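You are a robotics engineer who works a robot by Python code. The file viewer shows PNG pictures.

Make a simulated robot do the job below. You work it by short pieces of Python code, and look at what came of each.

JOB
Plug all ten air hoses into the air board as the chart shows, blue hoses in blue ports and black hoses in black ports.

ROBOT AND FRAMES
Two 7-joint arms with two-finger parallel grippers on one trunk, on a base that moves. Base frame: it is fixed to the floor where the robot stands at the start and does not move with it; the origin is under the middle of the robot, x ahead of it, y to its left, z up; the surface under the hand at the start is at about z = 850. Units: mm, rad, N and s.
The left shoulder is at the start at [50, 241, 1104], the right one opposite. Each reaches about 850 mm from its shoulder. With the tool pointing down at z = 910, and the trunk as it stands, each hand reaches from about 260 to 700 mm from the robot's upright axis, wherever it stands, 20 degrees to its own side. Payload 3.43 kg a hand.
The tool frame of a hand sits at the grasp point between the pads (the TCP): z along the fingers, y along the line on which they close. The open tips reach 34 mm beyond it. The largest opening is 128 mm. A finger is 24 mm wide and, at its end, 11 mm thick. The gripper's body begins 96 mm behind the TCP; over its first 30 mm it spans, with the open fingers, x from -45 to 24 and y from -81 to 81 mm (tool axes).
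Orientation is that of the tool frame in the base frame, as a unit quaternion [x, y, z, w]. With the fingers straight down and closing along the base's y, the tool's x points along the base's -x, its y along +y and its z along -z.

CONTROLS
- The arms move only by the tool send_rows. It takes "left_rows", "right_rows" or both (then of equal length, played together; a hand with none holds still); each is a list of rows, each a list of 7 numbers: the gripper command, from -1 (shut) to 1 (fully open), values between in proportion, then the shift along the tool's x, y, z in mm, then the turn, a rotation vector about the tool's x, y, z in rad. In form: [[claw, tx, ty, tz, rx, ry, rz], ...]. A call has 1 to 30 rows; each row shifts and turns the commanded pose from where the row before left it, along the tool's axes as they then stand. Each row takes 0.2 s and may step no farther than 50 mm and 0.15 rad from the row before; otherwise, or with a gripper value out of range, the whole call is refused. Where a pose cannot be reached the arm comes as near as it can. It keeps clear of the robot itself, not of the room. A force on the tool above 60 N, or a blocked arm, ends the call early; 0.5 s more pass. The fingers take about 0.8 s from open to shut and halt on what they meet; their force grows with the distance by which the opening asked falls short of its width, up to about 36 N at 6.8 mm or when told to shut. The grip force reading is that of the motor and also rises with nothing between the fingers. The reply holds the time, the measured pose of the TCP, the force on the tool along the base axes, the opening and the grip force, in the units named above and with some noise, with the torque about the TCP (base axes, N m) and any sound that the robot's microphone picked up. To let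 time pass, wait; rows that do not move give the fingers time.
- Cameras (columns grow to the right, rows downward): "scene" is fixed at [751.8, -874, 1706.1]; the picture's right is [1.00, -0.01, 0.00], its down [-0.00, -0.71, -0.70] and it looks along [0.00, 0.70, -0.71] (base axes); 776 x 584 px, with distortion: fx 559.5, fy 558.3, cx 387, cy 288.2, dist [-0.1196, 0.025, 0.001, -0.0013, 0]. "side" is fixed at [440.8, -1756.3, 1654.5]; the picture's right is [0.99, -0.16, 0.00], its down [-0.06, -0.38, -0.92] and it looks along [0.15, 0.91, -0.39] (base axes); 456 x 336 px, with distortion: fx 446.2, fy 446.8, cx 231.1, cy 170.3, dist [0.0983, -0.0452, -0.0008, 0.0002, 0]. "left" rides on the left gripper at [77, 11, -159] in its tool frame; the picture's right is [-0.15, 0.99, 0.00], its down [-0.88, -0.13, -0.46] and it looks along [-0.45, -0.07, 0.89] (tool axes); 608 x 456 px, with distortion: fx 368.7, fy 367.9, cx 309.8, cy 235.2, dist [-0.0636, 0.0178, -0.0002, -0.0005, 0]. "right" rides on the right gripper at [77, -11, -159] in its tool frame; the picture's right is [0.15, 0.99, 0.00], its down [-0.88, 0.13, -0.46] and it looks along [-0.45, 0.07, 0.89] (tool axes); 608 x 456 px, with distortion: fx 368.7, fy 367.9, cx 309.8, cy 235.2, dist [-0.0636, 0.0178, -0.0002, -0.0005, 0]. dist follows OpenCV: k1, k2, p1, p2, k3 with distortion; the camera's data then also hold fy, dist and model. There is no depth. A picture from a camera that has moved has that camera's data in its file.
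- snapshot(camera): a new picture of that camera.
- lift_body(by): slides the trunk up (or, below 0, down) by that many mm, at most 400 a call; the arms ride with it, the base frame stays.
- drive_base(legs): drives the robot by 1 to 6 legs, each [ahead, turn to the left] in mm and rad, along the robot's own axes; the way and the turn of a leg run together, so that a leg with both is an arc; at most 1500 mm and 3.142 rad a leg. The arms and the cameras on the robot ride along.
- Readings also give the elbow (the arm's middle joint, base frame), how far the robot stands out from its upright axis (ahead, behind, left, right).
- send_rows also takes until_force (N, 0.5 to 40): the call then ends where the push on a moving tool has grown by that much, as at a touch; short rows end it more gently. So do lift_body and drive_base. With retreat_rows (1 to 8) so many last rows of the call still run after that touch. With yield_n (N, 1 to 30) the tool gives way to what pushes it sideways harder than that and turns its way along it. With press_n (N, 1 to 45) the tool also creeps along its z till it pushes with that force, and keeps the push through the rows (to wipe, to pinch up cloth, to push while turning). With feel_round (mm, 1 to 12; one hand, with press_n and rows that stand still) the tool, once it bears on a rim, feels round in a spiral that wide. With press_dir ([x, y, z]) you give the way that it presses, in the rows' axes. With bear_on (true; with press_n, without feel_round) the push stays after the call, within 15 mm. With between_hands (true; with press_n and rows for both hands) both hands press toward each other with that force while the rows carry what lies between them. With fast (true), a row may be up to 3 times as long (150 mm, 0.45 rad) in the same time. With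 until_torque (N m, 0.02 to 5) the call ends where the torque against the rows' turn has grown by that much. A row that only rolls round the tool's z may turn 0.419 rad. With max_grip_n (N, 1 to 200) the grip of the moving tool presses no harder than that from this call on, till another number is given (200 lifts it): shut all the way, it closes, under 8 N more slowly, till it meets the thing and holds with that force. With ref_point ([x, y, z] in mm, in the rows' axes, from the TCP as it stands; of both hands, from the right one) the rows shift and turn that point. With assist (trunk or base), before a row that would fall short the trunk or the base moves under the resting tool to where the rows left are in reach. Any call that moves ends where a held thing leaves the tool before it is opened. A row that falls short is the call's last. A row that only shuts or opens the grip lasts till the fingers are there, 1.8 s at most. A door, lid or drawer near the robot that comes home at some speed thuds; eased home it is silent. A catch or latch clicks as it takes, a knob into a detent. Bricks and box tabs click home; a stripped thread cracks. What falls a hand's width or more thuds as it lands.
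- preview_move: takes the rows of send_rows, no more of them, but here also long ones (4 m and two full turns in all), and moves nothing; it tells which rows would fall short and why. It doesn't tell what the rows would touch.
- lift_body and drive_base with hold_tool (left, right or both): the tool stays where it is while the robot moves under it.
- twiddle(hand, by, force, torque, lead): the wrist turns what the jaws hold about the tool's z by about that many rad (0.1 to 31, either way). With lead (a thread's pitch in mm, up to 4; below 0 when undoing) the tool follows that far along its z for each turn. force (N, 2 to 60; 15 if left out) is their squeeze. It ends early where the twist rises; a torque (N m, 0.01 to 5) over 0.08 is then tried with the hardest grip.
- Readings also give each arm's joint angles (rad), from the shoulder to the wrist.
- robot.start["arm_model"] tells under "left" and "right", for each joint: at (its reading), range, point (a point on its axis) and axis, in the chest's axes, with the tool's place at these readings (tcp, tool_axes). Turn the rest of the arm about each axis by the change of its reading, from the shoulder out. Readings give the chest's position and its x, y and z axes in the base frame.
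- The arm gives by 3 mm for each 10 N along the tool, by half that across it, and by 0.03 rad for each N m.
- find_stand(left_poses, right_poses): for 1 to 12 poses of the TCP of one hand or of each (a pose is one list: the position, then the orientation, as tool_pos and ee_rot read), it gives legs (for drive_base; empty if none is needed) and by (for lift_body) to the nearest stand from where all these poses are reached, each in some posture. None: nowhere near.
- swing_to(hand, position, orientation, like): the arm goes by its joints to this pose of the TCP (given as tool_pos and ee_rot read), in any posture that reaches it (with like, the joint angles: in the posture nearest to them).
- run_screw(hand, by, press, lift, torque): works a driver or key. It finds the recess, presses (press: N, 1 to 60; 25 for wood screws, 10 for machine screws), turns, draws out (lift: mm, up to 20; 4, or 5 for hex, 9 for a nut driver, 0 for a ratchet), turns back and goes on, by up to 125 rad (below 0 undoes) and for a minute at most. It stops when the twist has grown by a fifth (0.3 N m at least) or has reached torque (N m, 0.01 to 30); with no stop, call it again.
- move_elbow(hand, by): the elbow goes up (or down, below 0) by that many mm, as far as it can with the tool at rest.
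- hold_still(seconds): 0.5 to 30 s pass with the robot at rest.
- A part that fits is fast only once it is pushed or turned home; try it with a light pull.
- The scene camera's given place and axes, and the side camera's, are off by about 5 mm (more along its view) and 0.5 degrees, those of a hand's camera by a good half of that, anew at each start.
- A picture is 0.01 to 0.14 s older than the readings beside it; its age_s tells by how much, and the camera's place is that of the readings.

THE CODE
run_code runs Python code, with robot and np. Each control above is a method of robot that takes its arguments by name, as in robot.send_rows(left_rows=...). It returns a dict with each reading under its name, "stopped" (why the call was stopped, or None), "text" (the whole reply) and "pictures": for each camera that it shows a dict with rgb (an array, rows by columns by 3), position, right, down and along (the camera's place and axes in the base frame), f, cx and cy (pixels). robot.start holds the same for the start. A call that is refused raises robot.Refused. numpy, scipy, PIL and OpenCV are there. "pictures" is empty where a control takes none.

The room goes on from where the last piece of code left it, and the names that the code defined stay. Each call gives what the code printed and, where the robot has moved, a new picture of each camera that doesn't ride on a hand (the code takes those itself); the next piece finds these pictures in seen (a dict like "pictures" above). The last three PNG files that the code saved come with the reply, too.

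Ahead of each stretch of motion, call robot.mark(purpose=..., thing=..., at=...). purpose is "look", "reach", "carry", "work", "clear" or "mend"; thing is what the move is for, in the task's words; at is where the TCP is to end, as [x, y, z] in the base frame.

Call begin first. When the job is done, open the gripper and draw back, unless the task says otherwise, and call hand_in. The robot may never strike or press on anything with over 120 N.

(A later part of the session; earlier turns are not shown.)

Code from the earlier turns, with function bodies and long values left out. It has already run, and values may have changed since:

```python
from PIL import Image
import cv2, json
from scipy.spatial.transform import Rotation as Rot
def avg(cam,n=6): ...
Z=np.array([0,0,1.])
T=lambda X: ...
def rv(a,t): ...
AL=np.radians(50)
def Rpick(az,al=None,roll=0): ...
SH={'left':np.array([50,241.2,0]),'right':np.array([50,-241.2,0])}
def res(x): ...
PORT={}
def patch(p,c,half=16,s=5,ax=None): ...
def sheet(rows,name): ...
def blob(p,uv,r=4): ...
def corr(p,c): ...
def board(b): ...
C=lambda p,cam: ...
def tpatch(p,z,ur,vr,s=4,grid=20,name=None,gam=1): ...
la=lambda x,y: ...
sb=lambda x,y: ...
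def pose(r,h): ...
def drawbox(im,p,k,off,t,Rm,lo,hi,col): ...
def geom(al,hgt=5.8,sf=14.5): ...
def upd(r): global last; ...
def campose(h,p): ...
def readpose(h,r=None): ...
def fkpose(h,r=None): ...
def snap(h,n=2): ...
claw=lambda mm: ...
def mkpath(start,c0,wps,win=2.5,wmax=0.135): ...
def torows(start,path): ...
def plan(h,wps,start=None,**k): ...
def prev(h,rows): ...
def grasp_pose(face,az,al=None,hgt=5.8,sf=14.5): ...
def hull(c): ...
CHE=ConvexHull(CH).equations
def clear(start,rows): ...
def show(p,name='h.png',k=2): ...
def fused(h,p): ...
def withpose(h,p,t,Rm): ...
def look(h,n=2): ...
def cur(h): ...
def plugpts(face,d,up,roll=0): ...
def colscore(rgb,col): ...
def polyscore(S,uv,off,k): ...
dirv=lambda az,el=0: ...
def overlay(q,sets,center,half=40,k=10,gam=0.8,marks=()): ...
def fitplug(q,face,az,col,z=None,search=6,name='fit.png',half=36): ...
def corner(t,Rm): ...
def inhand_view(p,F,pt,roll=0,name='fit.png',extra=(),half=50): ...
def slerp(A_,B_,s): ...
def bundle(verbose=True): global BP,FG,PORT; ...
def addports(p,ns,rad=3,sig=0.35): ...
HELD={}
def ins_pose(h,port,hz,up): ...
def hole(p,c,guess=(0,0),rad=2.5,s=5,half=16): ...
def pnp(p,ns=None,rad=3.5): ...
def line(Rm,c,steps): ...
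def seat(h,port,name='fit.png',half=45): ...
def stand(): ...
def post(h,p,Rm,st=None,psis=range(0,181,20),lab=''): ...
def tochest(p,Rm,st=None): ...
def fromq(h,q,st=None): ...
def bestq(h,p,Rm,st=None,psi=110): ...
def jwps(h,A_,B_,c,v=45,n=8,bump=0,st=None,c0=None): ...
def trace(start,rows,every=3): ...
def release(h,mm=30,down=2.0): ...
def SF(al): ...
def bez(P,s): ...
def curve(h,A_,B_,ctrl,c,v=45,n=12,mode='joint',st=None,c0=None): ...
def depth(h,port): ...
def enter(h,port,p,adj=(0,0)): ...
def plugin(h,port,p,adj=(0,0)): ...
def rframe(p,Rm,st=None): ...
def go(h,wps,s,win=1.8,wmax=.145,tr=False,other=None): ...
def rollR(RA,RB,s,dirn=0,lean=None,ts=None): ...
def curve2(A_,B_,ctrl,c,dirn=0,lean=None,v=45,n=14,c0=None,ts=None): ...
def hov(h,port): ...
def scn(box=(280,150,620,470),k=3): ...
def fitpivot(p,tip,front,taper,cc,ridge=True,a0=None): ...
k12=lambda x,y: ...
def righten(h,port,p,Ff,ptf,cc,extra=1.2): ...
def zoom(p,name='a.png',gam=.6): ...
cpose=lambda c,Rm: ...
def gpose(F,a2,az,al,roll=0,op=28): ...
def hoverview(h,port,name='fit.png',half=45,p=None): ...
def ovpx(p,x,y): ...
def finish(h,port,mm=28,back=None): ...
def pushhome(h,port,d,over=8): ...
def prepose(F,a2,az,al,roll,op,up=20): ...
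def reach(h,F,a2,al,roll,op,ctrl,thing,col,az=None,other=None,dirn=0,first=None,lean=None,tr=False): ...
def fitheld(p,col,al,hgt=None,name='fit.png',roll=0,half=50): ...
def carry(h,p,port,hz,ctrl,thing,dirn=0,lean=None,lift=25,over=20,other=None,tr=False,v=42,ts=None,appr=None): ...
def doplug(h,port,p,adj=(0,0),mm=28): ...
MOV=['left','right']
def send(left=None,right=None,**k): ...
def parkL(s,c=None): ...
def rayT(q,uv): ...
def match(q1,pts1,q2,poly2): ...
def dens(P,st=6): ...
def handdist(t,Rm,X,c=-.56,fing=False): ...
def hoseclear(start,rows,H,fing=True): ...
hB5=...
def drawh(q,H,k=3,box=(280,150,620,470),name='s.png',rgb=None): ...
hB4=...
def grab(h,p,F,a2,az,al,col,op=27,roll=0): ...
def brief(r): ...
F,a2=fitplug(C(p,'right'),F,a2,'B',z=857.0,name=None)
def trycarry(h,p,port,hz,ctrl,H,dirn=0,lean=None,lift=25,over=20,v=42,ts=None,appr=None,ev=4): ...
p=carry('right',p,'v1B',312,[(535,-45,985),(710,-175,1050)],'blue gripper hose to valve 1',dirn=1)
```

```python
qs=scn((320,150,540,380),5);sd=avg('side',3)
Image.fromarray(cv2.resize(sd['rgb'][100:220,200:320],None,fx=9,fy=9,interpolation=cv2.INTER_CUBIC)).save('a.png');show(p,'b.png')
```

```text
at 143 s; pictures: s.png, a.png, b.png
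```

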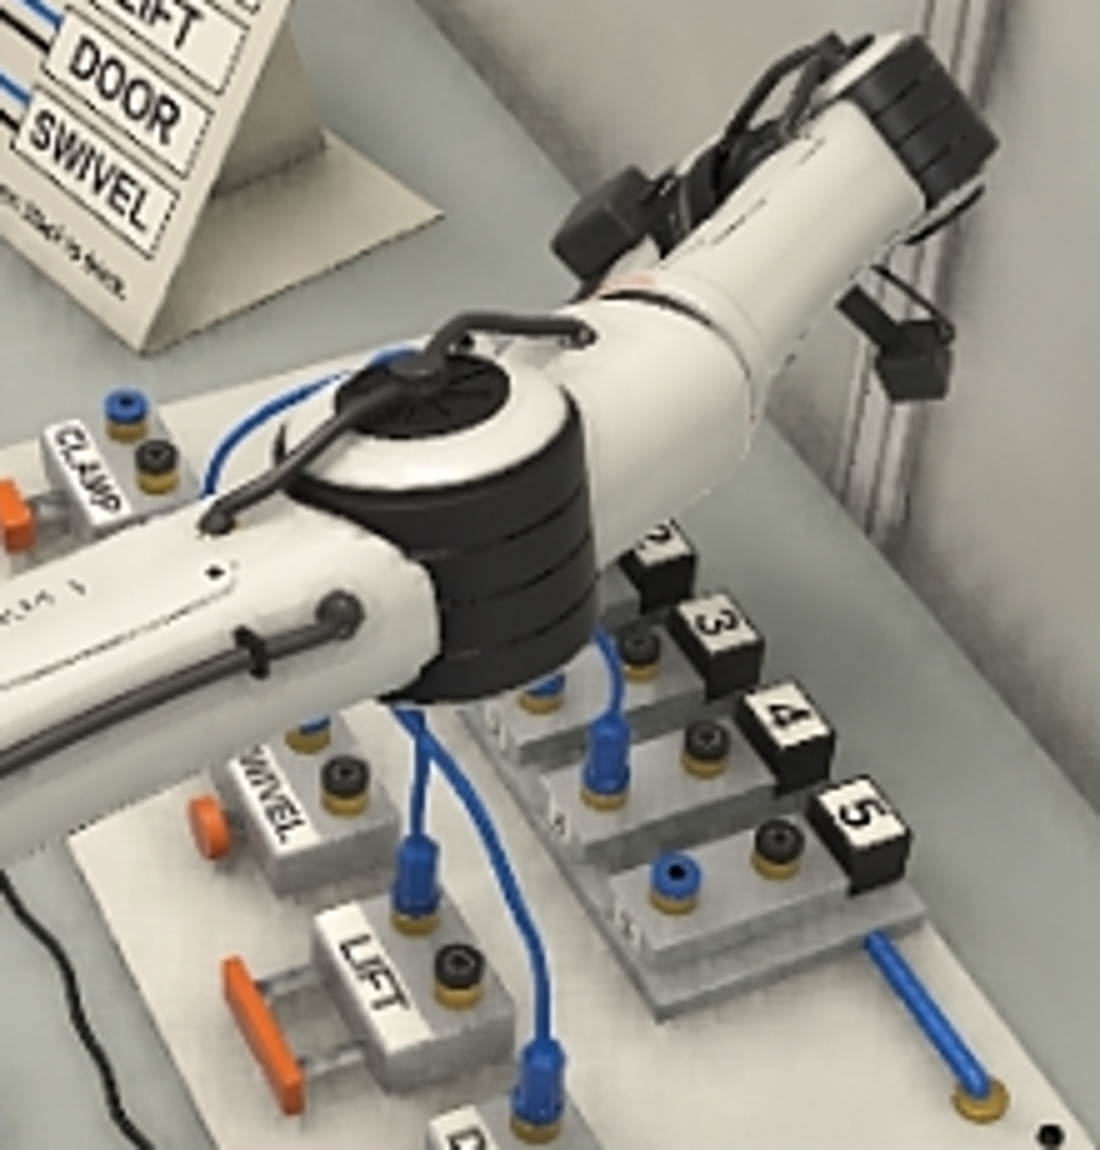

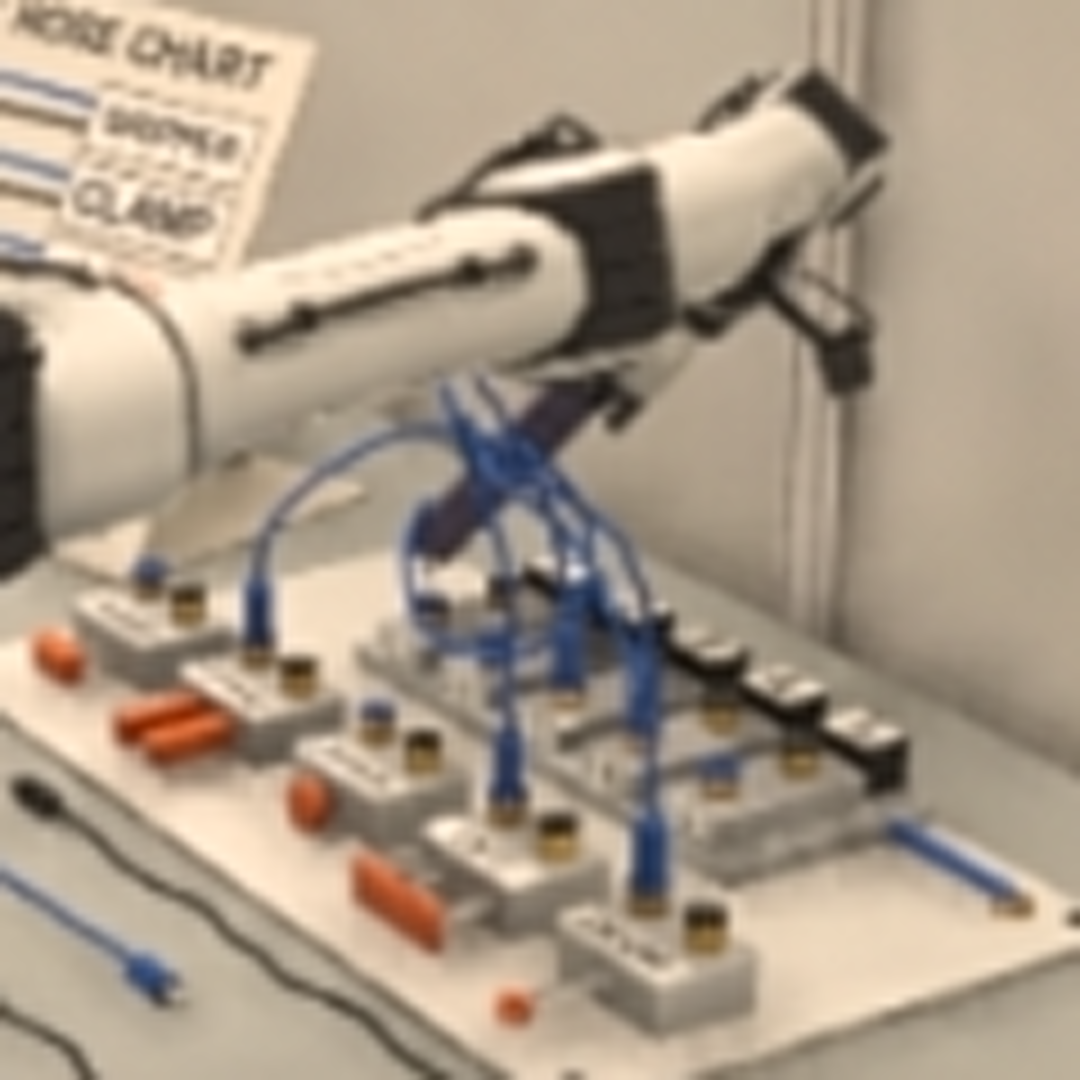

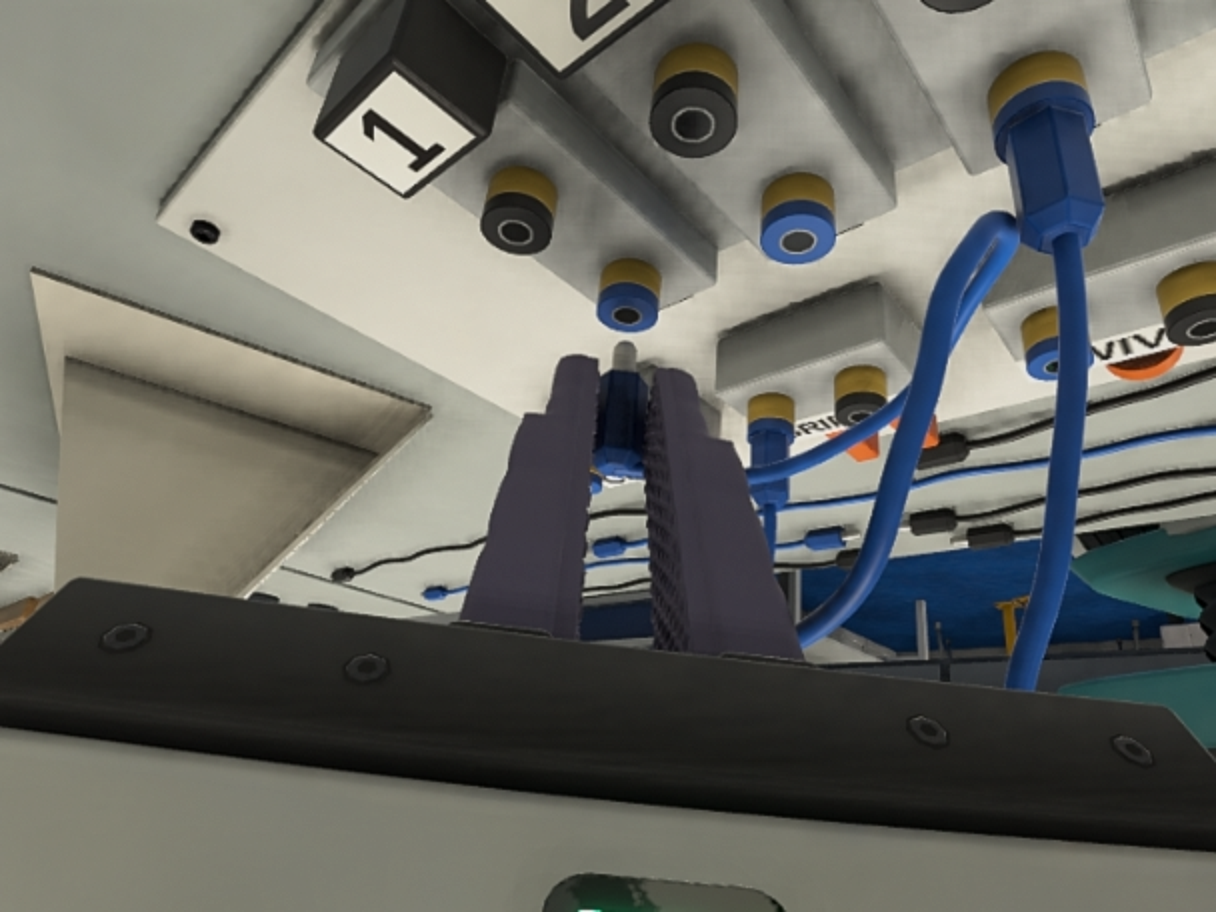

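```python
sp=np.array([(258,580),(275,520),(320,470),(380,436),(440,430),(500,452),(550,505),(570,570),(552,630),(500,655),(440,645),(408,590),(410,535),(430,505)])/9+[200,100]-.5+.5/9
qh=C(p,'right');qd=C(sd,'side')
a_=match(qh,np.array([(755,476),(810,457),(860,430),(905,395),(960,325),(1000,260)])/2,qd,sp[8:])
b_=match(qh,np.array([(1010,225),(975,230),(945,290),(925,380),(900,470),(872,565),(810,632)])/2,qd,sp[3:10])
c_=match(qs,np.array([(207,495),(235,435),(290,395),(345,372),(400,352)])/5+[320,150]-.4,qd,sp[:6])
t,Rm=p['tool'];print('tail',t+Rm@(HELD['right'][0]-28*HELD['right'][1]))
for x in np.r_[a_,b_]:print(x,handdist(t,Rm,x[None],-.77,True))
import time,os; print(os.cpu_count())
try:
    import numba;print('numba')
except Exception as e:print(e)
```

```text
[377.5 238. ] -> [ 719.4 -316.5  950.7] e 0.9
[405.  228.5] -> [ 710.2 -328.5  944. ] e 0.4
[430. 215.] -> [ 703.2 -340.4  935.6] e 0.4
[452.5 197.5] -> [ 702.5 -353.6  927.9] e 0.4
[480.  162.5] -> [ 712.  -372.7  917.5] e 0.8
[500. 130.] -> [ 735.9 -389.3  920.6] e 0.2
[505.  112.5] -> [ 749.3 -394.9  923.5] e 3.3
[487.5 115. ] -> [ 751.3 -388.7  923.1] e 0.3
[472.5 145. ] -> [ 761.1 -384.3  942.8] e 0.3
[462.5 190. ] -> [ 762.3 -379.4  961.5] e 0.4
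[450. 235.] -> [ 760.1 -373.   977. ] e 0.6
[436.  282.5] -> [ 751.6 -363.3  991.2] e 0.2
[405. 316.] -> [ 745.6 -347.1 1001.5] e 0.3
[361.  248.6] -> [ 634.8 -325.9  974.9] e 0.1
[366.6 236.6] -> [ 664.2 -282.4  962. ] e 0.3
[377.6 228.6] -> [ 681.5 -299.5  990.6] e 0.0
[388.6 224. ] -> [ 702.1 -307.2 1001.6] e 0.2
[399.6 220. ] -> [ 729.1 -301.   998.7] e 0.3
tail [ 746.8 -288.4  953.3]
[ 719.4 -316.5  950.7] (np.float64(15.025788100496705), 'f1')
[ 710.2 -328.5  944. ] (np.float64(29.890245581800798), 'f1')
[ 703.2 -340.4  935.6] (np.float64(43.01052276640867), 'f1')
[ 702.5 -353.6  927.9] (np.float64(52.47029760045062), 'f1')
[ 712.  -372.7  917.5] (np.float64(63.53452575082983), 'f1')
[ 735.9 -389.3  920.6] (np.float64(68.45405882051361), 'f1')
[ 749.3 -394.9  923.5] (np.float64(69.80022230221016), 'f1')
[ 751.3 -388.7  923.1] (np.float64(64.40281519010836), 'f1')
[ 761.1 -384.3  942.8] (np.float64(50.21530850562273), 'f1')
[ 762.3 -379.4  961.5] (np.float64(36.855964377702854), 'f1')
[ 760.1 -373.   977. ] (np.float64(25.769469197703874), 'f1')
[ 751.6 -363.3  991.2] (np.float64(22.31116542150057), 'f1')
[ 745.6 -347.1 1001.5] (np.float64(16.03764312843136), 'f1')
2
No module named 'numba'
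at 143 s; pictures: none, as the robot has not moved
```

```python
from scipy.optimize import minimize
def qmul(a,b):
    ax,ay,az,aw=a[...,0],a[...,1],a[...,2],a[...,3];bx,by,bz,bw=b[...,0],b[...,1],b[...,2],b[...,3]
    return np.stack([aw*bx+ax*bw+ay*bz-az*by,aw*by-ax*bz+ay*bw+az*bx,aw*bz+ax*by-ay*bx+az*bw,aw*bw-ax*bx-ay*by-az*bz],-1)
def qexp(v):
    a=np.sqrt((v*v).sum(-1,keepdims=True))+1e-12;return np.concatenate([v*np.sin(a/2)/a,np.cos(a/2)],-1)
def qlog(q):
    q=q*np.where(q[...,3:]<0,-1,1);s=np.sqrt((q[...,:3]**2).sum(-1,keepdims=True))+1e-12;return q[...,:3]*2*np.arctan2(s,q[...,3:])/s
qc=lambda q:q*np.array([-1,-1,-1,1.])
def crs(a,b):return np.stack([a[...,1]*b[...,2]-a[...,2]*b[...,1],a[...,2]*b[...,0]-a[...,0]*b[...,2],a[...,0]*b[...,1]-a[...,1]*b[...,0]],-1)
def qrot(q,v):
    u=q[...,:3];t=2*crs(u,v+0*u);return v+q[...,3:]*t+crs(u,t)
def frame(t,up):
    t=np.array(t,float);t/=np.linalg.norm(t);x=np.array(up,float)-t*(t@up);x/=np.linalg.norm(x);return Rot.from_matrix(np.array([x,np.cross(t,x),t]).T).as_quat()
def sdf_hand(X,t,Rm,o=7):
    Y=(X-t)@Rm;best=np.full(len(X),1e9);G=np.zeros_like(X)
    for lo,hi in (([-26,-62,-150],[26,62,-96]),([-46,-22,-160],[0,22,-100]),([-38,-38,-236],[38,38,-150]),([-12,-o-13,-96],[12,o+13,5])):
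        lo=np.array(lo,float);hi=np.array(hi,float);c=Y-(lo+hi)/2;d=np.abs(c)-(hi-lo)/2+3;dp=np.maximum(d,0);n=np.linalg.norm(dp,axis=1);ins=n<1e-9
        g=np.sign(c)*np.where(ins[:,None],d==d.max(1,keepdims=True),dp/(n[:,None]+1e-9));dd=n+np.minimum(d.max(1),0)-3;m=dd<best;best[m]=dd[m];G[m]=g[m]
    return best,G@Rm.T
def ground(X):
    u,v=X[:,0],X[:,1];z=np.full(len(X),852.5);z[(u>551)&(u<849)&(v<-133)&(v>-675)]=860.5
    z[(u>618)&(u<668)&(v<-160)&(v>-648)]=892;z[(u>725)&(u<847)&(v<-265)&(v>-540)]=895;return z
class Rod:
    # units: joint stiffness 1 per rad, lengths in mm; g = weight of one link times link length
    def __init__(s,q,x0,q0,x1,q1,L=432,g=.1,kt=1.,fr=0.):
        s.q=q.copy();s.N=len(q);s.l=L/s.N;s.x0,s.q0,s.x1,s.q1,s.g,s.kt,s.fr=x0,q0,x1,q1,g,kt,fr;s.hand=None;s.lam=np.zeros(3);s.rest=np.zeros((s.N+1,3));s.plast=np.zeros((s.N+1,3))
    def pts(s,q=None):
        q=s.q if q is None else q;return s.x0+np.r_[np.zeros((1,3)),np.cumsum(qrot(q,np.array([0,0,s.l])),0)]
    def joints(s,q=None):
        Q=np.r_[[s.q0],s.q if q is None else q,[s.q1]];return qlog(qmul(qc(Q[:-1]),Q[1:])),Q
    def eg(s,w):
        w=w.reshape(-1,3);q=qmul(qexp(w),s.q);th,Q=s.joints(q);K=np.array([1,1,s.kt]);e=th-s.rest;m=e*K;E=.5*(m*e).sum()
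        if s.fr:
            d=th-s.th0;n=np.sqrt((d*d).sum(1,keepdims=True)+.02**2);E+=s.fr*n.sum();m=m+s.fr*d/n
        a=np.sqrt((th*th).sum(1,keepdims=True))+1e-9;cc=(1-a/2/np.tan(a/2))/a**2;mm=m+.5*crs(th,m)+cc*crs(th,crs(th,m));M=qrot(Q[:-1],mm);G=M[:-1]-M[1:]
        d=qrot(q,np.array([0,0,s.l]));X=s.x0+np.r_[np.zeros((1,3)),np.cumsum(d,0)];Fx=np.zeros_like(X)
        E+=s.g/s.l*(X[:,2]-900).sum();Fx[:,2]+=s.g/s.l;r=X[-1]-s.x1;E+=.004*r@r+s.lam@r;Fx[-1]+=.008*r+s.lam
        pen=np.maximum(s.gz-X[:,2],0);pen[0]=pen[-1]=0;E+=.003*pen@pen;Fx[:,2]-=.006*pen
        if s.hand is not None:
            for f in (0,.33,.67):
                Xm=X[:-1]+f*d;sd_,g=sdf_hand(Xm,*s.hand);pen=np.maximum(3-sd_,0);E+=.002*pen@pen;ff=-.004*pen[:,None]*g;Fx[:-1]+=(1-f)*ff;Fx[1:]+=f*ff
        G=G+crs(d,np.cumsum(Fx[::-1],0)[::-1][1:])
        a=np.sqrt((w*w).sum(1,keepdims=True))+1e-9;G=G-(1-np.cos(a))/a**2*crs(w,G)+(a-np.sin(a))/a**3*crs(w,crs(w,G))
        return E+s.damp*.5*(w*w).sum(),(G+s.damp*w).ravel()
    def relax(s,it=60,damp=.1):
        s.damp=damp;s.gz=ground(s.pts());r=minimize(s.eg,np.zeros(3*s.N),jac=True,method='L-BFGS-B',options=dict(maxiter=it))
        s.q=qmul(qexp(r.x.reshape(-1,3)),s.q);s.q/=np.linalg.norm(s.q,axis=1,keepdims=True);s.lam=s.lam+.008*(s.pts()[-1]-s.x1);return r.fun
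    def step(s,x1=None,q1=None,hand=None,n=1,**k):
        for i in range(n):
            s.th0=s.joints()[0]
            if x1 is not None:s.x1,s.q1=x1,q1
            s.hand=hand;E=s.relax(**k)
        return E
def resamp(P,N):
    D=dens(P,2);c=np.r_[0,np.cumsum(np.linalg.norm(np.diff(D,axis=0),axis=1))];return np.array([np.interp(np.linspace(0,c[-1],N+1),c,D[:,k]) for k in range(3)]).T,c[-1]
def mkrod(P,q0,q1,turns=0,N=11,**k):
    X,L_=resamp(P,N);q=[];c=q0;Tn=list(np.diff(X,axis=0))+[qrot(q1,Z)]
    for t in Tn:
        a=qrot(c,Z);t=t/np.linalg.norm(t);ax=np.cross(a,t);c=qmul(qexp(ax/(np.linalg.norm(ax)+1e-12)*np.arctan2(np.linalg.norm(ax),a@t)),c);q.append(c)
    tw=qlog(qmul(qc(q[-1]),q1))[2]+2*np.pi*turns;q=np.array([qmul(q[i],qexp(Z*tw*(i+1)/(N+1))) for i in range(N)])
    print('len %.0f twist %.0f'%(L_,np.degrees(tw)));return Rod(q,X[0],q0,X[-1],q1,**k)
def heldend(h,t,Rm):
    F,pt,al=HELD[h];return t+Rm@(F-28*pt),frame(Rm@pt,Rm@np.array([pt[2],0,-pt[0]]))
loop=np.array([(653,-280,930),(660,-285,965),(690,-295,995),(729,-308,1001),(746,-347,1001),(760,-373,977),(761,-384,943),(738,-390,921),(712,-373,917),(703,-345,933),(719,-316,951),(747,-288,953)])
qa=frame(Z,dirv(200));x1,q1=heldend('right',t,Rm)
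t0=time.time()
for g in (0.0,.1):
    rod=mkrod(loop,qa,q1,g=g);print(np.round(np.degrees(rod.joints()[0])).astype(int).tolist())
    for i in range(4):rod.step(x1,q1,(t,Rm),n=3);print(g,np.round(rod.pts()[2::2]).astype(int).tolist())
print(time.time()-t0)
```

```text
len 421 twist 128
[[-13, -7, 11], [-24, -20, 10], [-29, -18, 10], [-15, 41, 10], [-27, 11, 10], [-40, 4, 10], [-5, 44, 10], [-23, 54, 10], [-26, 54, 10], [-28, 32, 10], [-28, 7, 10], [-92, -4, 8]]
0.0 [[703, -275, 990], [762, -284, 1039], [768, -336, 1089], [712, -341, 1050], [731, -299, 988]]
0.0 [[707, -262, 983], [770, -245, 1025], [788, -270, 1091], [736, -308, 1067], [738, -295, 991]]
0.0 [[705, -255, 982], [764, -226, 1023], [786, -245, 1090], [744, -297, 1069], [741, -294, 992]]
0.0 [[701, -251, 983], [755, -217, 1028], [775, -238, 1095], [743, -296, 1069], [741, -294, 992]]
len 421 twist 128
[[-13, -7, 11], [-24, -20, 10], [-29, -18, 10], [-15, 41, 10], [-27, 11, 10], [-40, 4, 10], [-5, 44, 10], [-23, 54, 10], [-26, 54, 10], [-28, 32, 10], [-28, 7, 10], [-92, -4, 8]]
0.1 [[726, -289, 941], [783, -325, 905], [777, -398, 900], [732, -392, 956], [736, -319, 976]]
0.1 [[727, -281, 936], [788, -310, 899], [813, -380, 907], [777, -386, 970], [750, -317, 981]]
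0.1 [[727, -282, 935], [788, -311, 898], [817, -379, 909], [782, -384, 972], [750, -316, 981]]
0.1 [[727, -283, 934], [788, -312, 897], [817, -379, 910], [782, -384, 973], [750, -316, 981]]
0.8699917793273926
at 143 s; pictures: none, as the robot has not moved
```

```python
P0=np.array([(653,-280,930),(649,-285,970),(651,-254,993),(654,-188,979),(649,-143,959),(635,-108,930),(605,-65,901),(550,-19,878),(496,24,857)])
s0=(np.array([497.8,21.9,880.9]),Rpick(125,AL));xs,qs1=heldend('right',*s0)
r0=mkrod(P0,qa,qs1);print(np.round(np.degrees(r0.joints()[0])).astype(int).tolist());tw0=r0.joints()[0][:,2].sum()
def carrypath(h,s,port,hz,ctrl,dirn=0,lean=None,lift=25,over=20,v=42,ts=None,appr=None):
    hp,hR=ins_pose(h,port,hz,9);A_=(s[0]+Z*lift,s[1]);B_=(hp+(Z*over if appr is None else appr),hR)
    return mkpath(s,-1,[(A_[0],A_[1],-1,25)]+curve2(A_,B_,ctrl,-1,dirn,lean,v=v,ts=ts)+[(hp,hR,-1,20)],win=1.8,wmax=.148)
pa=carrypath('right',s0,'v1B',312,[(535,-45,985),(710,-175,1050)],1)
tgt=resamp(loop,11)[0];tg0=resamp(P0,11)[0]
qa2=qmul(qa,qexp(Z*tw0));mkrod(loop,qa2,q1)
def run(rod,pa,h='right',n=1,**k):
    out=[]
    for t_,R_,c in pa:rod.step(*heldend(h,t_,R_),(t_,R_),n=n,**k);out.append(rod.pts())
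    return out
import io,contextlib
t0=time.time()
for kt in (1,5):
  for g in (0.01,.04):
    for fr in (0,.15,.5):
        with contextlib.redirect_stdout(io.StringIO()):rod=mkrod(P0,qa2,qs1,g=g,kt=kt,fr=fr)
        rod.step(xs,qs1,s0,n=3);e0=np.abs(rod.pts()-tg0).mean();run(rod,pa);rod.step(x1,q1,(t,Rm),n=3)
        print(kt,g,fr,'e0 %.0f'%e0,'e %.0f'%np.linalg.norm(rod.pts()-tgt,axis=1).mean(),np.round(rod.pts()[3::2][:4]).astype(int).tolist(),np.round(np.degrees(np.linalg.norm(rod.joints()[0][:,:2],axis=1))).astype(int).tolist())
print(time.time()-t0, np.round(tgt[3::2][:4]).astype(int).tolist())
```

```text
len 457 twist 47
[[-6, 9, 4], [52, -33, 4], [37, -22, 4], [15, -6, 4], [9, 3, 4], [17, -2, 4], [4, 10, 4], [6, 11, 4], [7, 7, 4], [2, 2, 4], [-4, -3, 4], [-15, 18, 4]]
len 421 twist 82
1 0.01 0 e0 10 e 106 [[626, -285, 1044], [658, -288, 1113], [732, -288, 1104], [757, -288, 1031]] [14, 3, 8, 20, 30, 37, 38, 33, 24, 13, 2, 9]
1 0.01 0.15 e0 7 e 100 [[630, -311, 1041], [660, -321, 1110], [732, -306, 1103], [756, -292, 1031]] [16, 7, 6, 18, 30, 38, 40, 34, 24, 13, 4, 8]
1 0.01 0.5 e0 5 e 81 [[646, -363, 1011], [673, -411, 1063], [740, -384, 1070], [752, -325, 1021]] [32, 18, 5, 13, 29, 43, 46, 36, 20, 10, 18, 20]
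1 0.04 0 e0 15 e 89 [[621, -337, 1026], [656, -381, 1077], [729, -368, 1077], [756, -318, 1025]] [25, 14, 13, 22, 31, 36, 36, 32, 25, 18, 14, 18]
1 0.04 0.15 e0 11 e 78 [[633, -370, 997], [668, -429, 1030], [737, -405, 1041], [754, -335, 1015]] [36, 23, 13, 17, 30, 40, 41, 33, 21, 18, 23, 27]
1 0.04 0.5 e0 6 e 55 [[656, -386, 965], [674, -455, 938], [718, -416, 907], [716, -351, 951]] [50, 30, 16, 13, 30, 56, 64, 42, 14, 21, 54, 66]
5 0.01 0 e0 10 e 105 [[626, -293, 1044], [659, -295, 1112], [732, -287, 1104], [757, -284, 1031]] [15, 3, 8, 19, 30, 37, 39, 33, 24, 13, 2, 9]
5 0.01 0.15 e0 7 e 100 [[627, -310, 1040], [657, -324, 1108], [730, -313, 1102], [754, -296, 1031]] [17, 7, 7, 19, 30, 38, 40, 34, 23, 12, 5, 7]
5 0.01 0.5 e0 5 e 78 [[644, -366, 1006], [663, -423, 1053], [729, -400, 1054], [740, -333, 1016]] [32, 22, 7, 10, 28, 48, 55, 35, 9, 12, 24, 24]
5 0.04 0 e0 13 e 87 [[625, -343, 1023], [662, -387, 1073], [734, -370, 1075], [758, -318, 1025]] [26, 15, 13, 21, 30, 36, 37, 32, 25, 18, 15, 18]
5 0.04 0.15 e0 10 e 79 [[628, -368, 998], [662, -428, 1031], [732, -405, 1041], [752, -335, 1014]] [36, 23, 13, 19, 31, 40, 40, 32, 21, 17, 23, 27]
5 0.04 0.5 e0 6 e 57 [[686, -380, 924], [711, -447, 897], [758, -408, 912], [727, -352, 958]] [63, 44, 20, 4, 29, 62, 74, 39, 9, 31, 63, 57]
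12.851879358291626 [[722, -303, 1000], [755, -366, 988], [745, -390, 925], [703, -343, 934]]
at 143 s; pictures: none, as the robot has not moved
```

```python
t0=time.time()
for kt in (1,5):
  for fr in (.5,1,2,4):
    for gr in (0.01,.03,.06):
        with contextlib.redirect_stdout(io.StringIO()):rod=mkrod(P0,qa2,qs1,g=gr*(fr+.4),kt=kt,fr=fr,L=445)
        rod.step(xs,qs1,s0,n=3);e0=np.abs(rod.pts()-tg0).mean();run(rod,pa,it=90);rod.step(x1,q1,(t,Rm),n=2)
        print(kt,fr,gr,'e0 %.0f'%e0,'e %.0f'%np.linalg.norm(rod.pts()-tgt,axis=1).mean(),np.round(rod.pts()[3::2][:4]).astype(int).tolist(),np.round(np.degrees(np.linalg.norm(rod.joints()[0][:,:2],axis=1))).astype(int).tolist())
print(time.time()-t0, np.round(tgt[3::2][:4]).astype(int).tolist())
```

```text
1 0.5 0.01 e0 3 e 83 [[642, -366, 1012], [669, -419, 1063], [738, -393, 1069], [750, -330, 1021]] [33, 19, 6, 13, 30, 44, 47, 36, 19, 9, 19, 23]
1 0.5 0.03 e0 3 e 72 [[642, -383, 985], [667, -456, 1000], [736, -433, 1000], [740, -353, 995]] [43, 25, 11, 11, 29, 48, 53, 36, 12, 13, 35, 41]
1 0.5 0.06 e0 5 e 34 [[732, -348, 976], [770, -399, 932], [718, -379, 890], [693, -334, 946]] [43, 29, 21, 20, 35, 57, 59, 45, 39, 38, 57, 68]
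1 1 0.01 e0 3 e 72 [[641, -380, 992], [662, -453, 1014], [731, -434, 1004], [740, -355, 993]] [43, 20, 9, 10, 28, 50, 54, 36, 12, 9, 31, 45]
1 1 0.03 e0 4 e 57 [[659, -389, 967], [672, -460, 936], [713, -421, 898], [718, -355, 943]] [50, 27, 18, 12, 28, 55, 65, 41, 15, 13, 51, 74]
1 1 0.06 e0 4 e 27 [[741, -321, 981], [788, -372, 944], [737, -370, 894], [692, -331, 942]] [32, 36, 29, 17, 28, 56, 57, 43, 39, 51, 61, 70]
1 2 0.01 e0 4 e 66 [[639, -386, 981], [652, -463, 976], [711, -440, 946], [727, -363, 962]] [50, 17, 14, 10, 26, 57, 59, 32, 12, 7, 34, 68]
1 2 0.03 e0 4 e 55 [[680, -383, 966], [687, -452, 927], [701, -412, 874], [711, -349, 921]] [47, 33, 26, 14, 21, 53, 67, 45, 21, 9, 39, 95]
1 2 0.06 e0 4 e 22 [[734, -314, 981], [781, -376, 960], [759, -381, 893], [703, -333, 916]] [20, 51, 38, 15, 14, 46, 60, 51, 32, 53, 57, 94]
1 4 0.01 e0 4 e 68 [[635, -390, 968], [640, -466, 946], [694, -433, 913], [721, -362, 942]] [57, 18, 19, 11, 23, 67, 55, 28, 13, 5, 30, 83]
1 4 0.03 e0 4 e 59 [[682, -381, 962], [686, -450, 922], [694, -411, 867], [711, -346, 909]] [46, 38, 31, 14, 17, 55, 64, 43, 24, 8, 26, 110]
1 4 0.06 e0 5 e 29 [[729, -304, 975], [774, -370, 961], [784, -386, 896], [728, -332, 893]] [9, 69, 47, 16, 5, 28, 66, 57, 30, 50, 49, 125]
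5 0.5 0.01 e0 3 e 80 [[644, -368, 1009], [664, -426, 1059], [733, -403, 1059], [741, -335, 1017]] [32, 21, 7, 10, 28, 48, 56, 37, 10, 11, 24, 25]
5 0.5 0.03 e0 3 e 69 [[655, -389, 965], [677, -464, 975], [738, -433, 986], [734, -352, 993]] [48, 32, 13, 8, 29, 55, 62, 34, 2, 20, 40, 40]
5 0.5 0.06 e0 5 e 56 [[737, -339, 920], [782, -399, 895], [806, -346, 896], [732, -336, 924]] [60, 52, 28, 7, 25, 63, 88, 56, 23, 50, 89, 82]
5 1 0.01 e0 3 e 68 [[656, -388, 973], [673, -464, 987], [734, -436, 988], [732, -355, 988]] [48, 28, 13, 5, 27, 55, 67, 33, 5, 15, 37, 46]
5 1 0.03 e0 4 e 56 [[698, -383, 937], [727, -450, 907], [770, -407, 898], [732, -353, 944]] [60, 35, 21, 3, 24, 53, 83, 44, 15, 23, 69, 67]
5 1 0.06 e0 4 e 62 [[740, -281, 948], [789, -330, 909], [824, -282, 892], [748, -296, 904]] [25, 60, 53, 22, 11, 48, 80, 82, 32, 31, 106, 123]
5 2 0.01 e0 4 e 63 [[660, -392, 964], [676, -470, 956], [731, -440, 939], [729, -362, 960]] [56, 20, 15, 5, 22, 57, 73, 32, 11, 11, 40, 66]
5 2 0.03 e0 4 e 39 [[725, -348, 969], [762, -417, 949], [793, -402, 894], [741, -348, 916]] [36, 40, 38, 16, 7, 38, 73, 63, 32, 23, 63, 98]
5 2 0.06 e0 4 e 65 [[732, -272, 957], [790, -315, 921], [830, -276, 889], [756, -283, 901]] [13, 67, 56, 21, 7, 32, 73, 85, 42, 18, 101, 141]
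5 4 0.01 e0 4 e 65 [[653, -394, 959], [661, -471, 938], [712, -436, 909], [725, -363, 941]] [61, 17, 21, 8, 18, 66, 66, 29, 13, 7, 32, 83]
5 4 0.03 e0 4 e 35 [[718, -346, 975], [742, -422, 961], [745, -426, 895], [726, -354, 911]] [29, 49, 44, 19, 4, 39, 70, 52, 39, 17, 31, 109]
5 4 0.06 e0 4 e 92 [[726, -255, 949], [773, -255, 883], [769, -195, 858], [738, -254, 898]] [11, 74, 52, 16, 11, 31, 74, 102, 34, 8, 83, 155]
18.23620343208313 [[722, -303, 1000], [755, -366, 988], [745, -390, 925], [703, -343, 934]]
at 143 s; pictures: none, as the robot has not moved
```

```python
BOX=np.array([([-26,-62,-150],[26,62,-96]),([-46,-22,-160],[0,22,-100]),([-38,-38,-270],[38,38,-150]),([-12,-20,-96],[12,20,5]),([30,-28,-190],[102,28,-148])],float)
def sdfb(X,t,Rm,grad=True,boxes=BOX):
    Y=(X-t[:,None])@Rm;c=Y[:,:,None]-boxes.mean(1);d=np.abs(c)-((boxes[:,1]-boxes[:,0])/2-3);dp=np.maximum(d,0);n=np.sqrt((dp*dp).sum(-1));dd=n+np.minimum(d.max(-1),0)-3
    if not grad:return dd.min(-1)
    k=dd.argmin(-1)[...,None];tk=lambda A:np.take_along_axis(A,k[...,None],2)[:,:,0];c,d,dp=tk(c),tk(d),tk(dp);n=np.take_along_axis(n,k,2)
    g=np.sign(c)*np.where(n<1e-9,d==d.max(-1,keepdims=True),dp/(n+1e-9));return dd.min(-1),g@Rm.transpose(0,2,1)
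def groundb(X):return ground(X.reshape(-1,3)).reshape(X.shape[:-1])
class Rods:
    def __init__(s,rod,nb,g,fr,kt=1.,L=440,eps=.004):
        b=lambda a:np.broadcast_to(np.asarray(a,float),(nb,)).copy();s.q=np.repeat(rod.q[None],nb,0);s.N=rod.N;s.nb=nb;s.l=b(L)/s.N;s.g=b(g);s.fr=b(fr);s.kt=b(kt);s.eps=eps
        s.x0=np.tile(rod.x0,(nb,1));s.q0=np.tile(rod.q0,(nb,1));s.q1=np.tile(rod.q1,(nb,1));s.lam=np.zeros((nb,3));N=s.N
        s.fs=np.array([.33,.67,1.]);W=np.tril(np.ones((N,N)),-1)[:,None,:]+np.eye(N)[:,None,:]*s.fs[None,:,None];s.W=W.reshape(-1,N)
        s.D=np.eye(N+1,N)-np.eye(N+1,N,-1)
    def seg(s):return qrot(s.q,Z)*s.l[:,None,None]
    def pts(s):return s.x0[:,None]+np.concatenate([np.zeros((s.nb,1,3)),np.cumsum(s.seg(),1)],1)
    def joints(s):
        Q=np.concatenate([s.q0[:,None],s.q,s.q1[:,None]],1);return qlog(qmul(qc(Q[:,:-1]),Q[:,1:])),Q
    def step(s,x1,q1,t=None,Rm=None,it=10):
        th0=s.joints()[0];s.q1=q1;N=s.N;nb=s.nb;K=np.stack([s.kt*0+1,s.kt*0+1,s.kt],1)[:,None];fr=s.fr[:,None,None];sc=(1+s.fr)[:,None];kp=.02*sc;gz=None
        for i in range(it):
            th,Q=s.joints();d=th-th0;n=np.sqrt((d*d).sum(-1,keepdims=True)+max(s.eps,.1*.45**i)**2);m=th*K+fr*d/n;c=(1+s.kt[:,None])/2+(fr/n)[...,0]
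            a=np.sqrt((th*th).sum(-1,keepdims=True))+1e-6;tm=crs(th,m);M=qrot(Q[:,:-1],m+.5*tm+(1-a/2/np.tan(a/2))/a**2*crs(th,tm));G=M[:,:-1]-M[:,1:]
            dv=s.seg();X=s.x0[:,None]+s.W@dv
            if gz is None:gz=groundb(X);gz=np.where(gz-X[...,2]>14,0,gz)
            pen=gz-X[...,2];nrm=np.zeros_like(X);nrm[...,2]=1
            if t is not None:
                sd_,gn=sdfb(X,t,Rm);sd_[:,-1]=50;mk=3-sd_>pen;pen=np.where(mk,3-sd_,pen);nrm=np.where(mk[...,None],gn,nrm)
            kc=.004*sc*(pen>0);Fx=-(kc*pen)[...,None]*nrm;Fx[:,2::3,2]+=(s.g/s.l)[:,None];r=X[:,-1]-x1;Fx[:,-1]+=kp*r+s.lam
            G=G+crs(dv,s.W.T@Fx);H=np.einsum('bij,kl->bikjl',(s.D.T*c[:,None,:])@s.D+np.eye(N)*(.6*sc[...,None]),np.eye(3)).reshape(nb,3*N,3*N)
            J=crs(dv[:,None],np.eye(3)[None,:,None]).reshape(nb,3,3*N);H+=J.transpose(0,2,1)@(J*kp[...,None])
            if kc.any():
                A=(crs(dv[:,None],nrm[:,:,None])*s.W[None,:,:,None]).reshape(nb,-1,3*N);H+=A.transpose(0,2,1)@(A*kc[...,None])
            w=-np.linalg.solve(H,G.reshape(nb,-1,1));w*=np.minimum(1,.3/(np.abs(w).max(1,keepdims=True)+1e-9))
            s.q=qmul(qexp(w.reshape(nb,N,3)),s.q)
        s.q/=np.linalg.norm(s.q,axis=-1,keepdims=True);s.miss=np.linalg.norm(s.pts()[:,-1]-x1,axis=1)
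def endsb(h,t,Rm):
    F,pt,al=HELD[h];Mf=Rot.from_quat(frame(pt,np.array([pt[2],0,-pt[0]]))).as_matrix();return t+Rm@(F-28*pt),Rot.from_matrix(Rm@Mf).as_quat()
def runb(rs,h,Ts,Rs,it=10):
    out=[]
    for k in range(Ts.shape[1]):rs.step(*endsb(h,Ts[:,k],Rs[:,k]),Ts[:,k],Rs[:,k],it);out.append(rs.pts())
    return np.stack(out,1)
def pa2b(pa,nb):return np.tile(np.array([a[0] for a in pa])[None],(nb,1,1)),np.tile(np.array([a[1] for a in pa])[None],(nb,1,1,1))
bends=lambda rs:np.degrees(np.linalg.norm(rs.joints()[0][...,:2],axis=-1))
PR=np.array([(kt,fr,gr,L_) for kt in (.5,1,2) for fr in (.5,1,1.5,2.5,4) for gr in (.04,.06,.08,.1,.125) for L_ in (432,)])
r0=mkrod(P0,qa2,qs1);t0=time.time();rs=Rods(r0,len(PR),PR[:,2]*(PR[:,1]+.4),PR[:,1],PR[:,0],PR[:,3])
o=runb(rs,'right',*pa2b([s0+(0,)]+pa+pa[-1:]*2,len(PR)),it=14);e=np.linalg.norm(o[:,-1]-tgt,axis=-1).mean(1);e0=np.linalg.norm(o[:,0]-tg0,axis=-1).mean(1)
print(time.time()-t0)
for i in np.argsort(e)[:14]:print(PR[i].tolist(),'e0 %.0f e %.0f miss %.1f'%(e0[i],e[i],rs.miss[i]),np.round(o[i,-1,3::2][:4]).astype(int).tolist(),bends(rs)[i].astype(int).tolist())
```

```text
len 457 twist 1
1.4200267791748047
[1.0, 1.5, 0.06, 432.0] e0 12 e 31 miss 0.3 [[725, -343, 966], [755, -412, 949], [745, -383, 892], [704, -329, 930]] [36, 51, 29, 7, 13, 65, 70, 46, 20, 43, 69, 78]
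[2.0, 1.5, 0.04, 432.0] e0 11 e 35 miss 0.3 [[717, -352, 965], [742, -425, 952], [752, -408, 894], [724, -344, 923]] [35, 47, 31, 8, 8, 50, 77, 49, 27, 20, 60, 89]
[0.5, 2.5, 0.08, 432.0] e0 13 e 35 miss 0.4 [[723, -333, 960], [741, -406, 939], [743, -383, 878], [720, -327, 925]] [33, 63, 39, 11, 8, 55, 69, 60, 26, 9, 90, 80]
[2.0, 2.5, 0.04, 432.0] e0 11 e 35 miss 0.3 [[720, -346, 962], [747, -419, 951], [760, -410, 894], [729, -343, 914]] [30, 57, 34, 9, 4, 42, 82, 49, 23, 24, 54, 103]
[1.0, 1.0, 0.06, 432.0] e0 12 e 36 miss 0.3 [[728, -344, 963], [754, -408, 930], [722, -373, 885], [697, -327, 941]] [41, 45, 27, 11, 25, 63, 68, 43, 28, 40, 66, 68]
[1.0, 0.5, 0.06, 432.0] e0 12 e 37 miss 0.6 [[719, -358, 972], [749, -416, 935], [713, -382, 889], [697, -332, 942]] [44, 32, 19, 15, 32, 59, 61, 44, 34, 32, 59, 69]
[0.5, 1.0, 0.06, 432.0] e0 12 e 38 miss 0.4 [[724, -349, 963], [744, -416, 931], [707, -384, 883], [698, -330, 933]] [43, 44, 25, 11, 26, 61, 60, 45, 35, 22, 60, 76]
[2.0, 4.0, 0.04, 432.0] e0 11 e 39 miss 0.4 [[712, -348, 960], [721, -425, 947], [724, -422, 891], [722, -348, 916]] [29, 64, 39, 11, 5, 36, 89, 51, 18, 10, 33, 109]
[0.5, 2.5, 0.06, 432.0] e0 11 e 40 miss 0.5 [[714, -348, 959], [719, -424, 939], [711, -401, 880], [708, -334, 918]] [36, 59, 36, 11, 8, 56, 71, 50, 24, 13, 54, 96]
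[2.0, 1.0, 0.04, 432.0] e0 11 e 41 miss 0.4 [[704, -368, 964], [726, -440, 946], [748, -410, 894], [725, -347, 932]] [42, 38, 24, 5, 16, 54, 71, 51, 21, 16, 62, 80]
[2.0, 0.5, 0.06, 432.0] e0 12 e 42 miss 0.5 [[713, -368, 951], [755, -426, 926], [766, -373, 894], [713, -337, 936]] [53, 39, 18, 4, 28, 63, 72, 46, 24, 48, 73, 71]
[1.0, 1.5, 0.04, 432.0] e0 11 e 43 miss 0.4 [[701, -369, 965], [714, -443, 942], [720, -411, 887], [716, -344, 924]] [43, 41, 23, 8, 16, 58, 71, 42, 24, 11, 51, 89]
[1.0, 4.0, 0.04, 432.0] e0 11 e 43 miss 0.4 [[707, -356, 961], [716, -432, 942], [722, -419, 886], [723, -345, 909]] [32, 58, 33, 9, 6, 42, 86, 40, 22, 14, 27, 115]
[0.5, 0.5, 0.06, 432.0] e0 12 e 44 miss 0.5 [[720, -360, 965], [738, -414, 916], [691, -377, 881], [693, -330, 939]] [47, 31, 21, 20, 35, 57, 55, 51, 31, 25, 53, 73]
at 143 s; pictures: none, as the robot has not moved
```

```python
from math import comb
ENS=np.array([(1,1.5,.048),(2,2.8,.038),(1,.7,.05)])
def poseb(Y,h):
    """Y[...,6]: pin tip xyz, hz, pitch, bank (deg) -> TCP, R"""
    F,pt,al=HELD[h];sh=Y.shape[:-1];Rm=(Rot.from_euler('ZXY',Y.reshape(-1,6)[:,[3,5,4]],degrees=True).as_matrix()@Rpick(0,al)).reshape(sh+(3,3));return Y[...,:3]-Rm@(F+13*pt),Rm
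def y_of(h,t,Rm,hz):
    F,pt,al=HELD[h];M=Rm@Rpick(0,al).T;a=Rot.from_matrix(M).as_euler('ZXY',degrees=True);a[0]+=360*np.round((hz-a[0])/360);return np.r_[t+Rm@(F+13*pt),a[0],a[2],a[1]]
def bezb(Cp,n):
    m=Cp.shape[1]-1;s=np.linspace(0,1,n+1)[:,None];W=np.array([comb(m,k) for k in range(m+1)])*s**np.arange(m+1)*(1-s)**(m-np.arange(m+1));return W@Cp
def shoulder(h,st=None):
    st=st or stand();return np.array([st[0],st[1],st[3]])+rv(Z,st[2])@SH[h]
def pathcost(h,Y,Ts,Rs,H,st=None,dmax=592,info=False,zt=925):
    nb,n=Y.shape[:2];hl=hull(-.77);Hh=Ts[:,:,None]+hl@Rs.transpose(0,1,3,2);W=Ts-236*Rs[...,2];S=shoulder(h,st);dv=W-S;d=np.linalg.norm(dv,axis=-1);rl=lambda x:np.maximum(x,0)
    c={'reach':rl(d-dmax).max(1)*2+rl(260-d).max(1),'wall':rl(Hh[...,0].max((1,2))-938)*3,'chart':rl(40-(Hh@CHE[:,:3].T+CHE[:,3]).max(-1).min((1,2)))*3}
    c['q6']=rl(np.degrees(np.arccos(np.clip((dv*Rs[...,2]).sum(-1)/d,-1,1)))-108).max(1)*2
    lo=np.minimum(Hh[...,2].min(-1),Y[...,2]);da=np.linalg.norm(Y[...,:2]-Y[:,:1,:2],axis=-1);db=np.linalg.norm(Y[...,:2]-Y[:,-1:,:2],axis=-1)
    need=np.minimum(np.minimum(lo[:,:1]+da*1.0,lo[:,-1:]+db*.8),np.where((Y[...,0]>590)&(Y[...,1]<-130),zt,885));c['low']=rl(need-lo).max(1)*2
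    if H:
        X=np.concatenate([x[::3] for x in H.values()]);bx=np.r_[BOX,[[[-12,-20,0],[20,20,50]]]];sd_=sdfb(np.broadcast_to(X,(nb*n,)+X.shape),Ts.reshape(-1,3),Rs.reshape(-1,3,3),False,bx).reshape(nb,n,-1).min(-1)
        c['hoses']=rl(np.minimum(15,sd_[:,-1:])-sd_).max(1)*1.0
        a=X[None,None]-W[:,:,None];f=np.clip(-(a*dv[:,:,None]).sum(-1)/d[...,None]**2,0,.5);da_=np.linalg.norm(a+f[...,None]*dv[:,:,None],axis=-1).min(-1);c['arm']=rl(np.minimum(55,da_[:,-1:])-da_).max(1)*.7
    rel=np.einsum('bnji,bnjk->bnik',Rs[:,:-1],Rs[:,1:]);an=np.arccos(np.clip((np.trace(rel,axis1=2,axis2=3)-1)/2,-1,1));ds=np.linalg.norm(np.diff(Ts,axis=1),axis=-1)
    c['rows']=(np.maximum(an/.145,ds/42)+.15*(an/.145+ds/42)).sum(1)*.55
    return c
def cem(h,rod,Cp0,sig,free,shape,H,gens=8,nb=48,n=22,ens=ENS[:2],seed=0,st=None,dmax=592,tmax=85,**k):
    rng=np.random.default_rng(seed);mu=Cp0.astype(float).copy();sg=np.array(sig,float)*free;best=(1e9,mu,None);t0=time.time();ne=len(ens)
    for g_ in range(gens):
        Cp=mu+sg*rng.standard_normal((nb*4,)+mu.shape);Cp[0]=mu;Cp[1]=best[1];Y=bezb(Cp,n);Ts,Rs=poseb(Y,h);c=pathcost(h,Y,Ts,Rs,H,st,dmax,**k)
        c['taut']=np.maximum(np.linalg.norm(endsb(h,Ts.reshape(-1,3),Rs.reshape(-1,3,3))[0]-rod.x0,axis=-1).reshape(len(Y),-1)[:,2:].max(1)-400,0)*3
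        pc=sum(v for kk,v in c.items() if kk!='rows');pc[:2]=-1;keep=np.argsort(pc)[:nb];Cp,Ts,Rs=Cp[keep],Ts[keep],Rs[keep];c={kk:v[keep] for kk,v in c.items()}
        E=np.tile(ens,(nb,1));rs=Rods(rod,nb*ne,E[:,2]*(E[:,1]+.4),E[:,1],E[:,0],435);o=runb(rs,h,np.repeat(Ts,ne,0),np.repeat(Rs,ne,0),it=7)
        c['shape']=shape(o[:,-1],bends(rs)).reshape(nb,ne).mean(1);tot=sum(c.values());od=np.argsort(tot);i=od[0]
        if tot[i]<best[0]:best=(tot[i],Cp[i].copy(),o[i*ne:(i+1)*ne],{kk:round(float(v[i]),1) for kk,v in c.items() if v[i]>.05},bends(rs)[i*ne].astype(int).tolist())
        el=Cp[od[:nb//6]];mu=el.mean(0);sg=.6*sg+.4*el.std(0)*1.1*free
        if time.time()-t0>tmax:break
    print('gens',g_+1,'cost %.0f'%best[0],best[3],best[4],'%.0fs'%(time.time()-t0));print(np.round(best[1]).astype(int).tolist());print('end',np.round(best[2][0,-1]).astype(int).tolist());return best[1],best[2],sg
def archshape(tg):
    tg=resamp(tg,11)[0];return lambda X,b:np.linalg.norm(X-tg,axis=-1).mean(1)+np.maximum(b.max(1)-55,0)*.6
rodL=mkrod(loop,qa2,q1);y0=y_of('right',t,Rm,-48);y1=np.r_[PORT['v1B']+Z*12,-48,90,0];print(y0)
tgB3=[(653,-280,930),(640,-278,1010),(648,-275,1080),(690,-275,1115),(735,-280,1080),(750,-285,1010),(748,-288,955)]
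Cp0=np.array([y0,(700,-200,1000,-10,80,0),(620,0,1200,60,20,0),(700,-150,1250,0,20,0),(748,-280,1050,-48,90,0),y1]);free=np.ones((6,6));free[0]=free[-1]=0
HS=dict(B4=hB4,B5=hB5);res1=cem('right',rodL,Cp0,[70,90,90,50,45,30],free,archshape(tgB3),HS,gens=20,tmax=60)
```

```text
len 421 twist 82
[ 746.9 -288.7  912.3  -48.2   89.6   -0.1]
gens 20 cost 60 {'reach': 12.3, 'rows': 16.1, 'shape': 31.2} [5, 11, 9, 28, 39, 52, 47, 47, 45, 28, 24, 47] 17s
[[747, -289, 912, -48, 90, 0], [797, -199, 1193, -36, 43, 54], [694, 49, 1204, 36, -54, 35], [582, -153, 1333, 43, 114, 4], [472, -52, 943, -55, -40, 58], [748, -288, 914, -48, 90, 0]]
end [[653, -280, 930], [650, -277, 969], [648, -266, 1007], [651, -250, 1043], [652, -253, 1083], [670, -273, 1112], [696, -302, 1107], [703, -328, 1079], [691, -331, 1041], [696, -310, 1008], [719, -291, 982], [748, -288, 955]]
at 143 s; pictures: none, as the robot has not moved
```

```python
RES=[]
inits=[[(750,-260,1050,0,60,0),(700,-150,1350,30,-20,0),(720,-230,1300,-10,20,0),(760,-290,1060,-48,90,0)],
       [(720,-200,1000,20,70,0),(550,80,1150,90,0,0),(620,-50,1250,30,60,0),(760,-280,1060,-48,100,0)],
       [(760,-230,1020,-48,90,40),(720,-100,1250,-48,90,110),(720,-180,1280,-48,90,80),(750,-280,1050,-48,90,0)]]
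for k_,I in enumerate(inits):
    Cp0=np.array([y0]+I+[y1]);RES.append(cem('right',rodL,Cp0,[70,90,90,45,45,35],free,archshape(tgB3),HS,gens=34,seed=k_,tmax=40,dmax=597))
```

```text
gens 34 cost 41 {'reach': 2.3, 'rows': 20.5, 'shape': 18.3} [15, 4, 11, 0, 31, 53, 38, 47, 27, 16, 6, 13] 28s
[[747, -289, 912, -48, 90, 0], [802, -394, 1155, -23, -65, 59], [673, -244, 1510, 51, -42, -9], [716, -131, 1400, 42, 53, 5], [578, -148, 1089, -40, 59, 53], [748, -288, 914, -48, 90, 0]]
end [[653, -280, 930], [643, -282, 968], [634, -281, 1007], [632, -279, 1046], [631, -277, 1086], [651, -276, 1120], [690, -282, 1124], [724, -285, 1104], [736, -268, 1071], [743, -268, 1032], [747, -278, 994], [748, -288, 955]]
gens 34 cost 35 {'reach': 2.3, 'rows': 15.1, 'shape': 17.3} [10, 9, 9, 6, 35, 52, 48, 41, 22, 10, 7, 9] 28s
[[747, -289, 912, -48, 90, 0], [902, -229, 1227, -47, 38, 63], [386, -83, 1363, 29, 17, 44], [613, -158, 1404, -45, 132, 23], [641, -172, 1044, -40, 8, 39], [748, -288, 914, -48, 90, 0]]
end [[653, -280, 930], [647, -284, 969], [636, -283, 1007], [629, -276, 1045], [623, -275, 1084], [641, -274, 1120], [680, -272, 1127], [711, -282, 1105], [728, -272, 1071], [738, -274, 1032], [745, -282, 994], [748, -288, 955]]
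gens 34 cost 31 {'reach': 2.3, 'rows': 15.1, 'shape': 13.7} [10, 6, 9, 12, 35, 45, 41, 43, 28, 18, 5, 9] 27s
[[747, -289, 912, -48, 90, 0], [879, -222, 1122, -7, 53, 56], [744, -456, 1366, -141, 44, 52], [641, 17, 1351, -85, 183, -8], [810, -318, 1260, -112, 70, -21], [748, -288, 914, -48, 90, 0]]
end [[653, -280, 930], [646, -281, 969], [640, -278, 1008], [639, -270, 1047], [640, -271, 1086], [662, -278, 1118], [700, -287, 1124], [730, -302, 1103], [753, -291, 1073], [758, -286, 1034], [754, -288, 994], [748, -288, 955]]
at 143 s; pictures: none, as the robot has not moved
```

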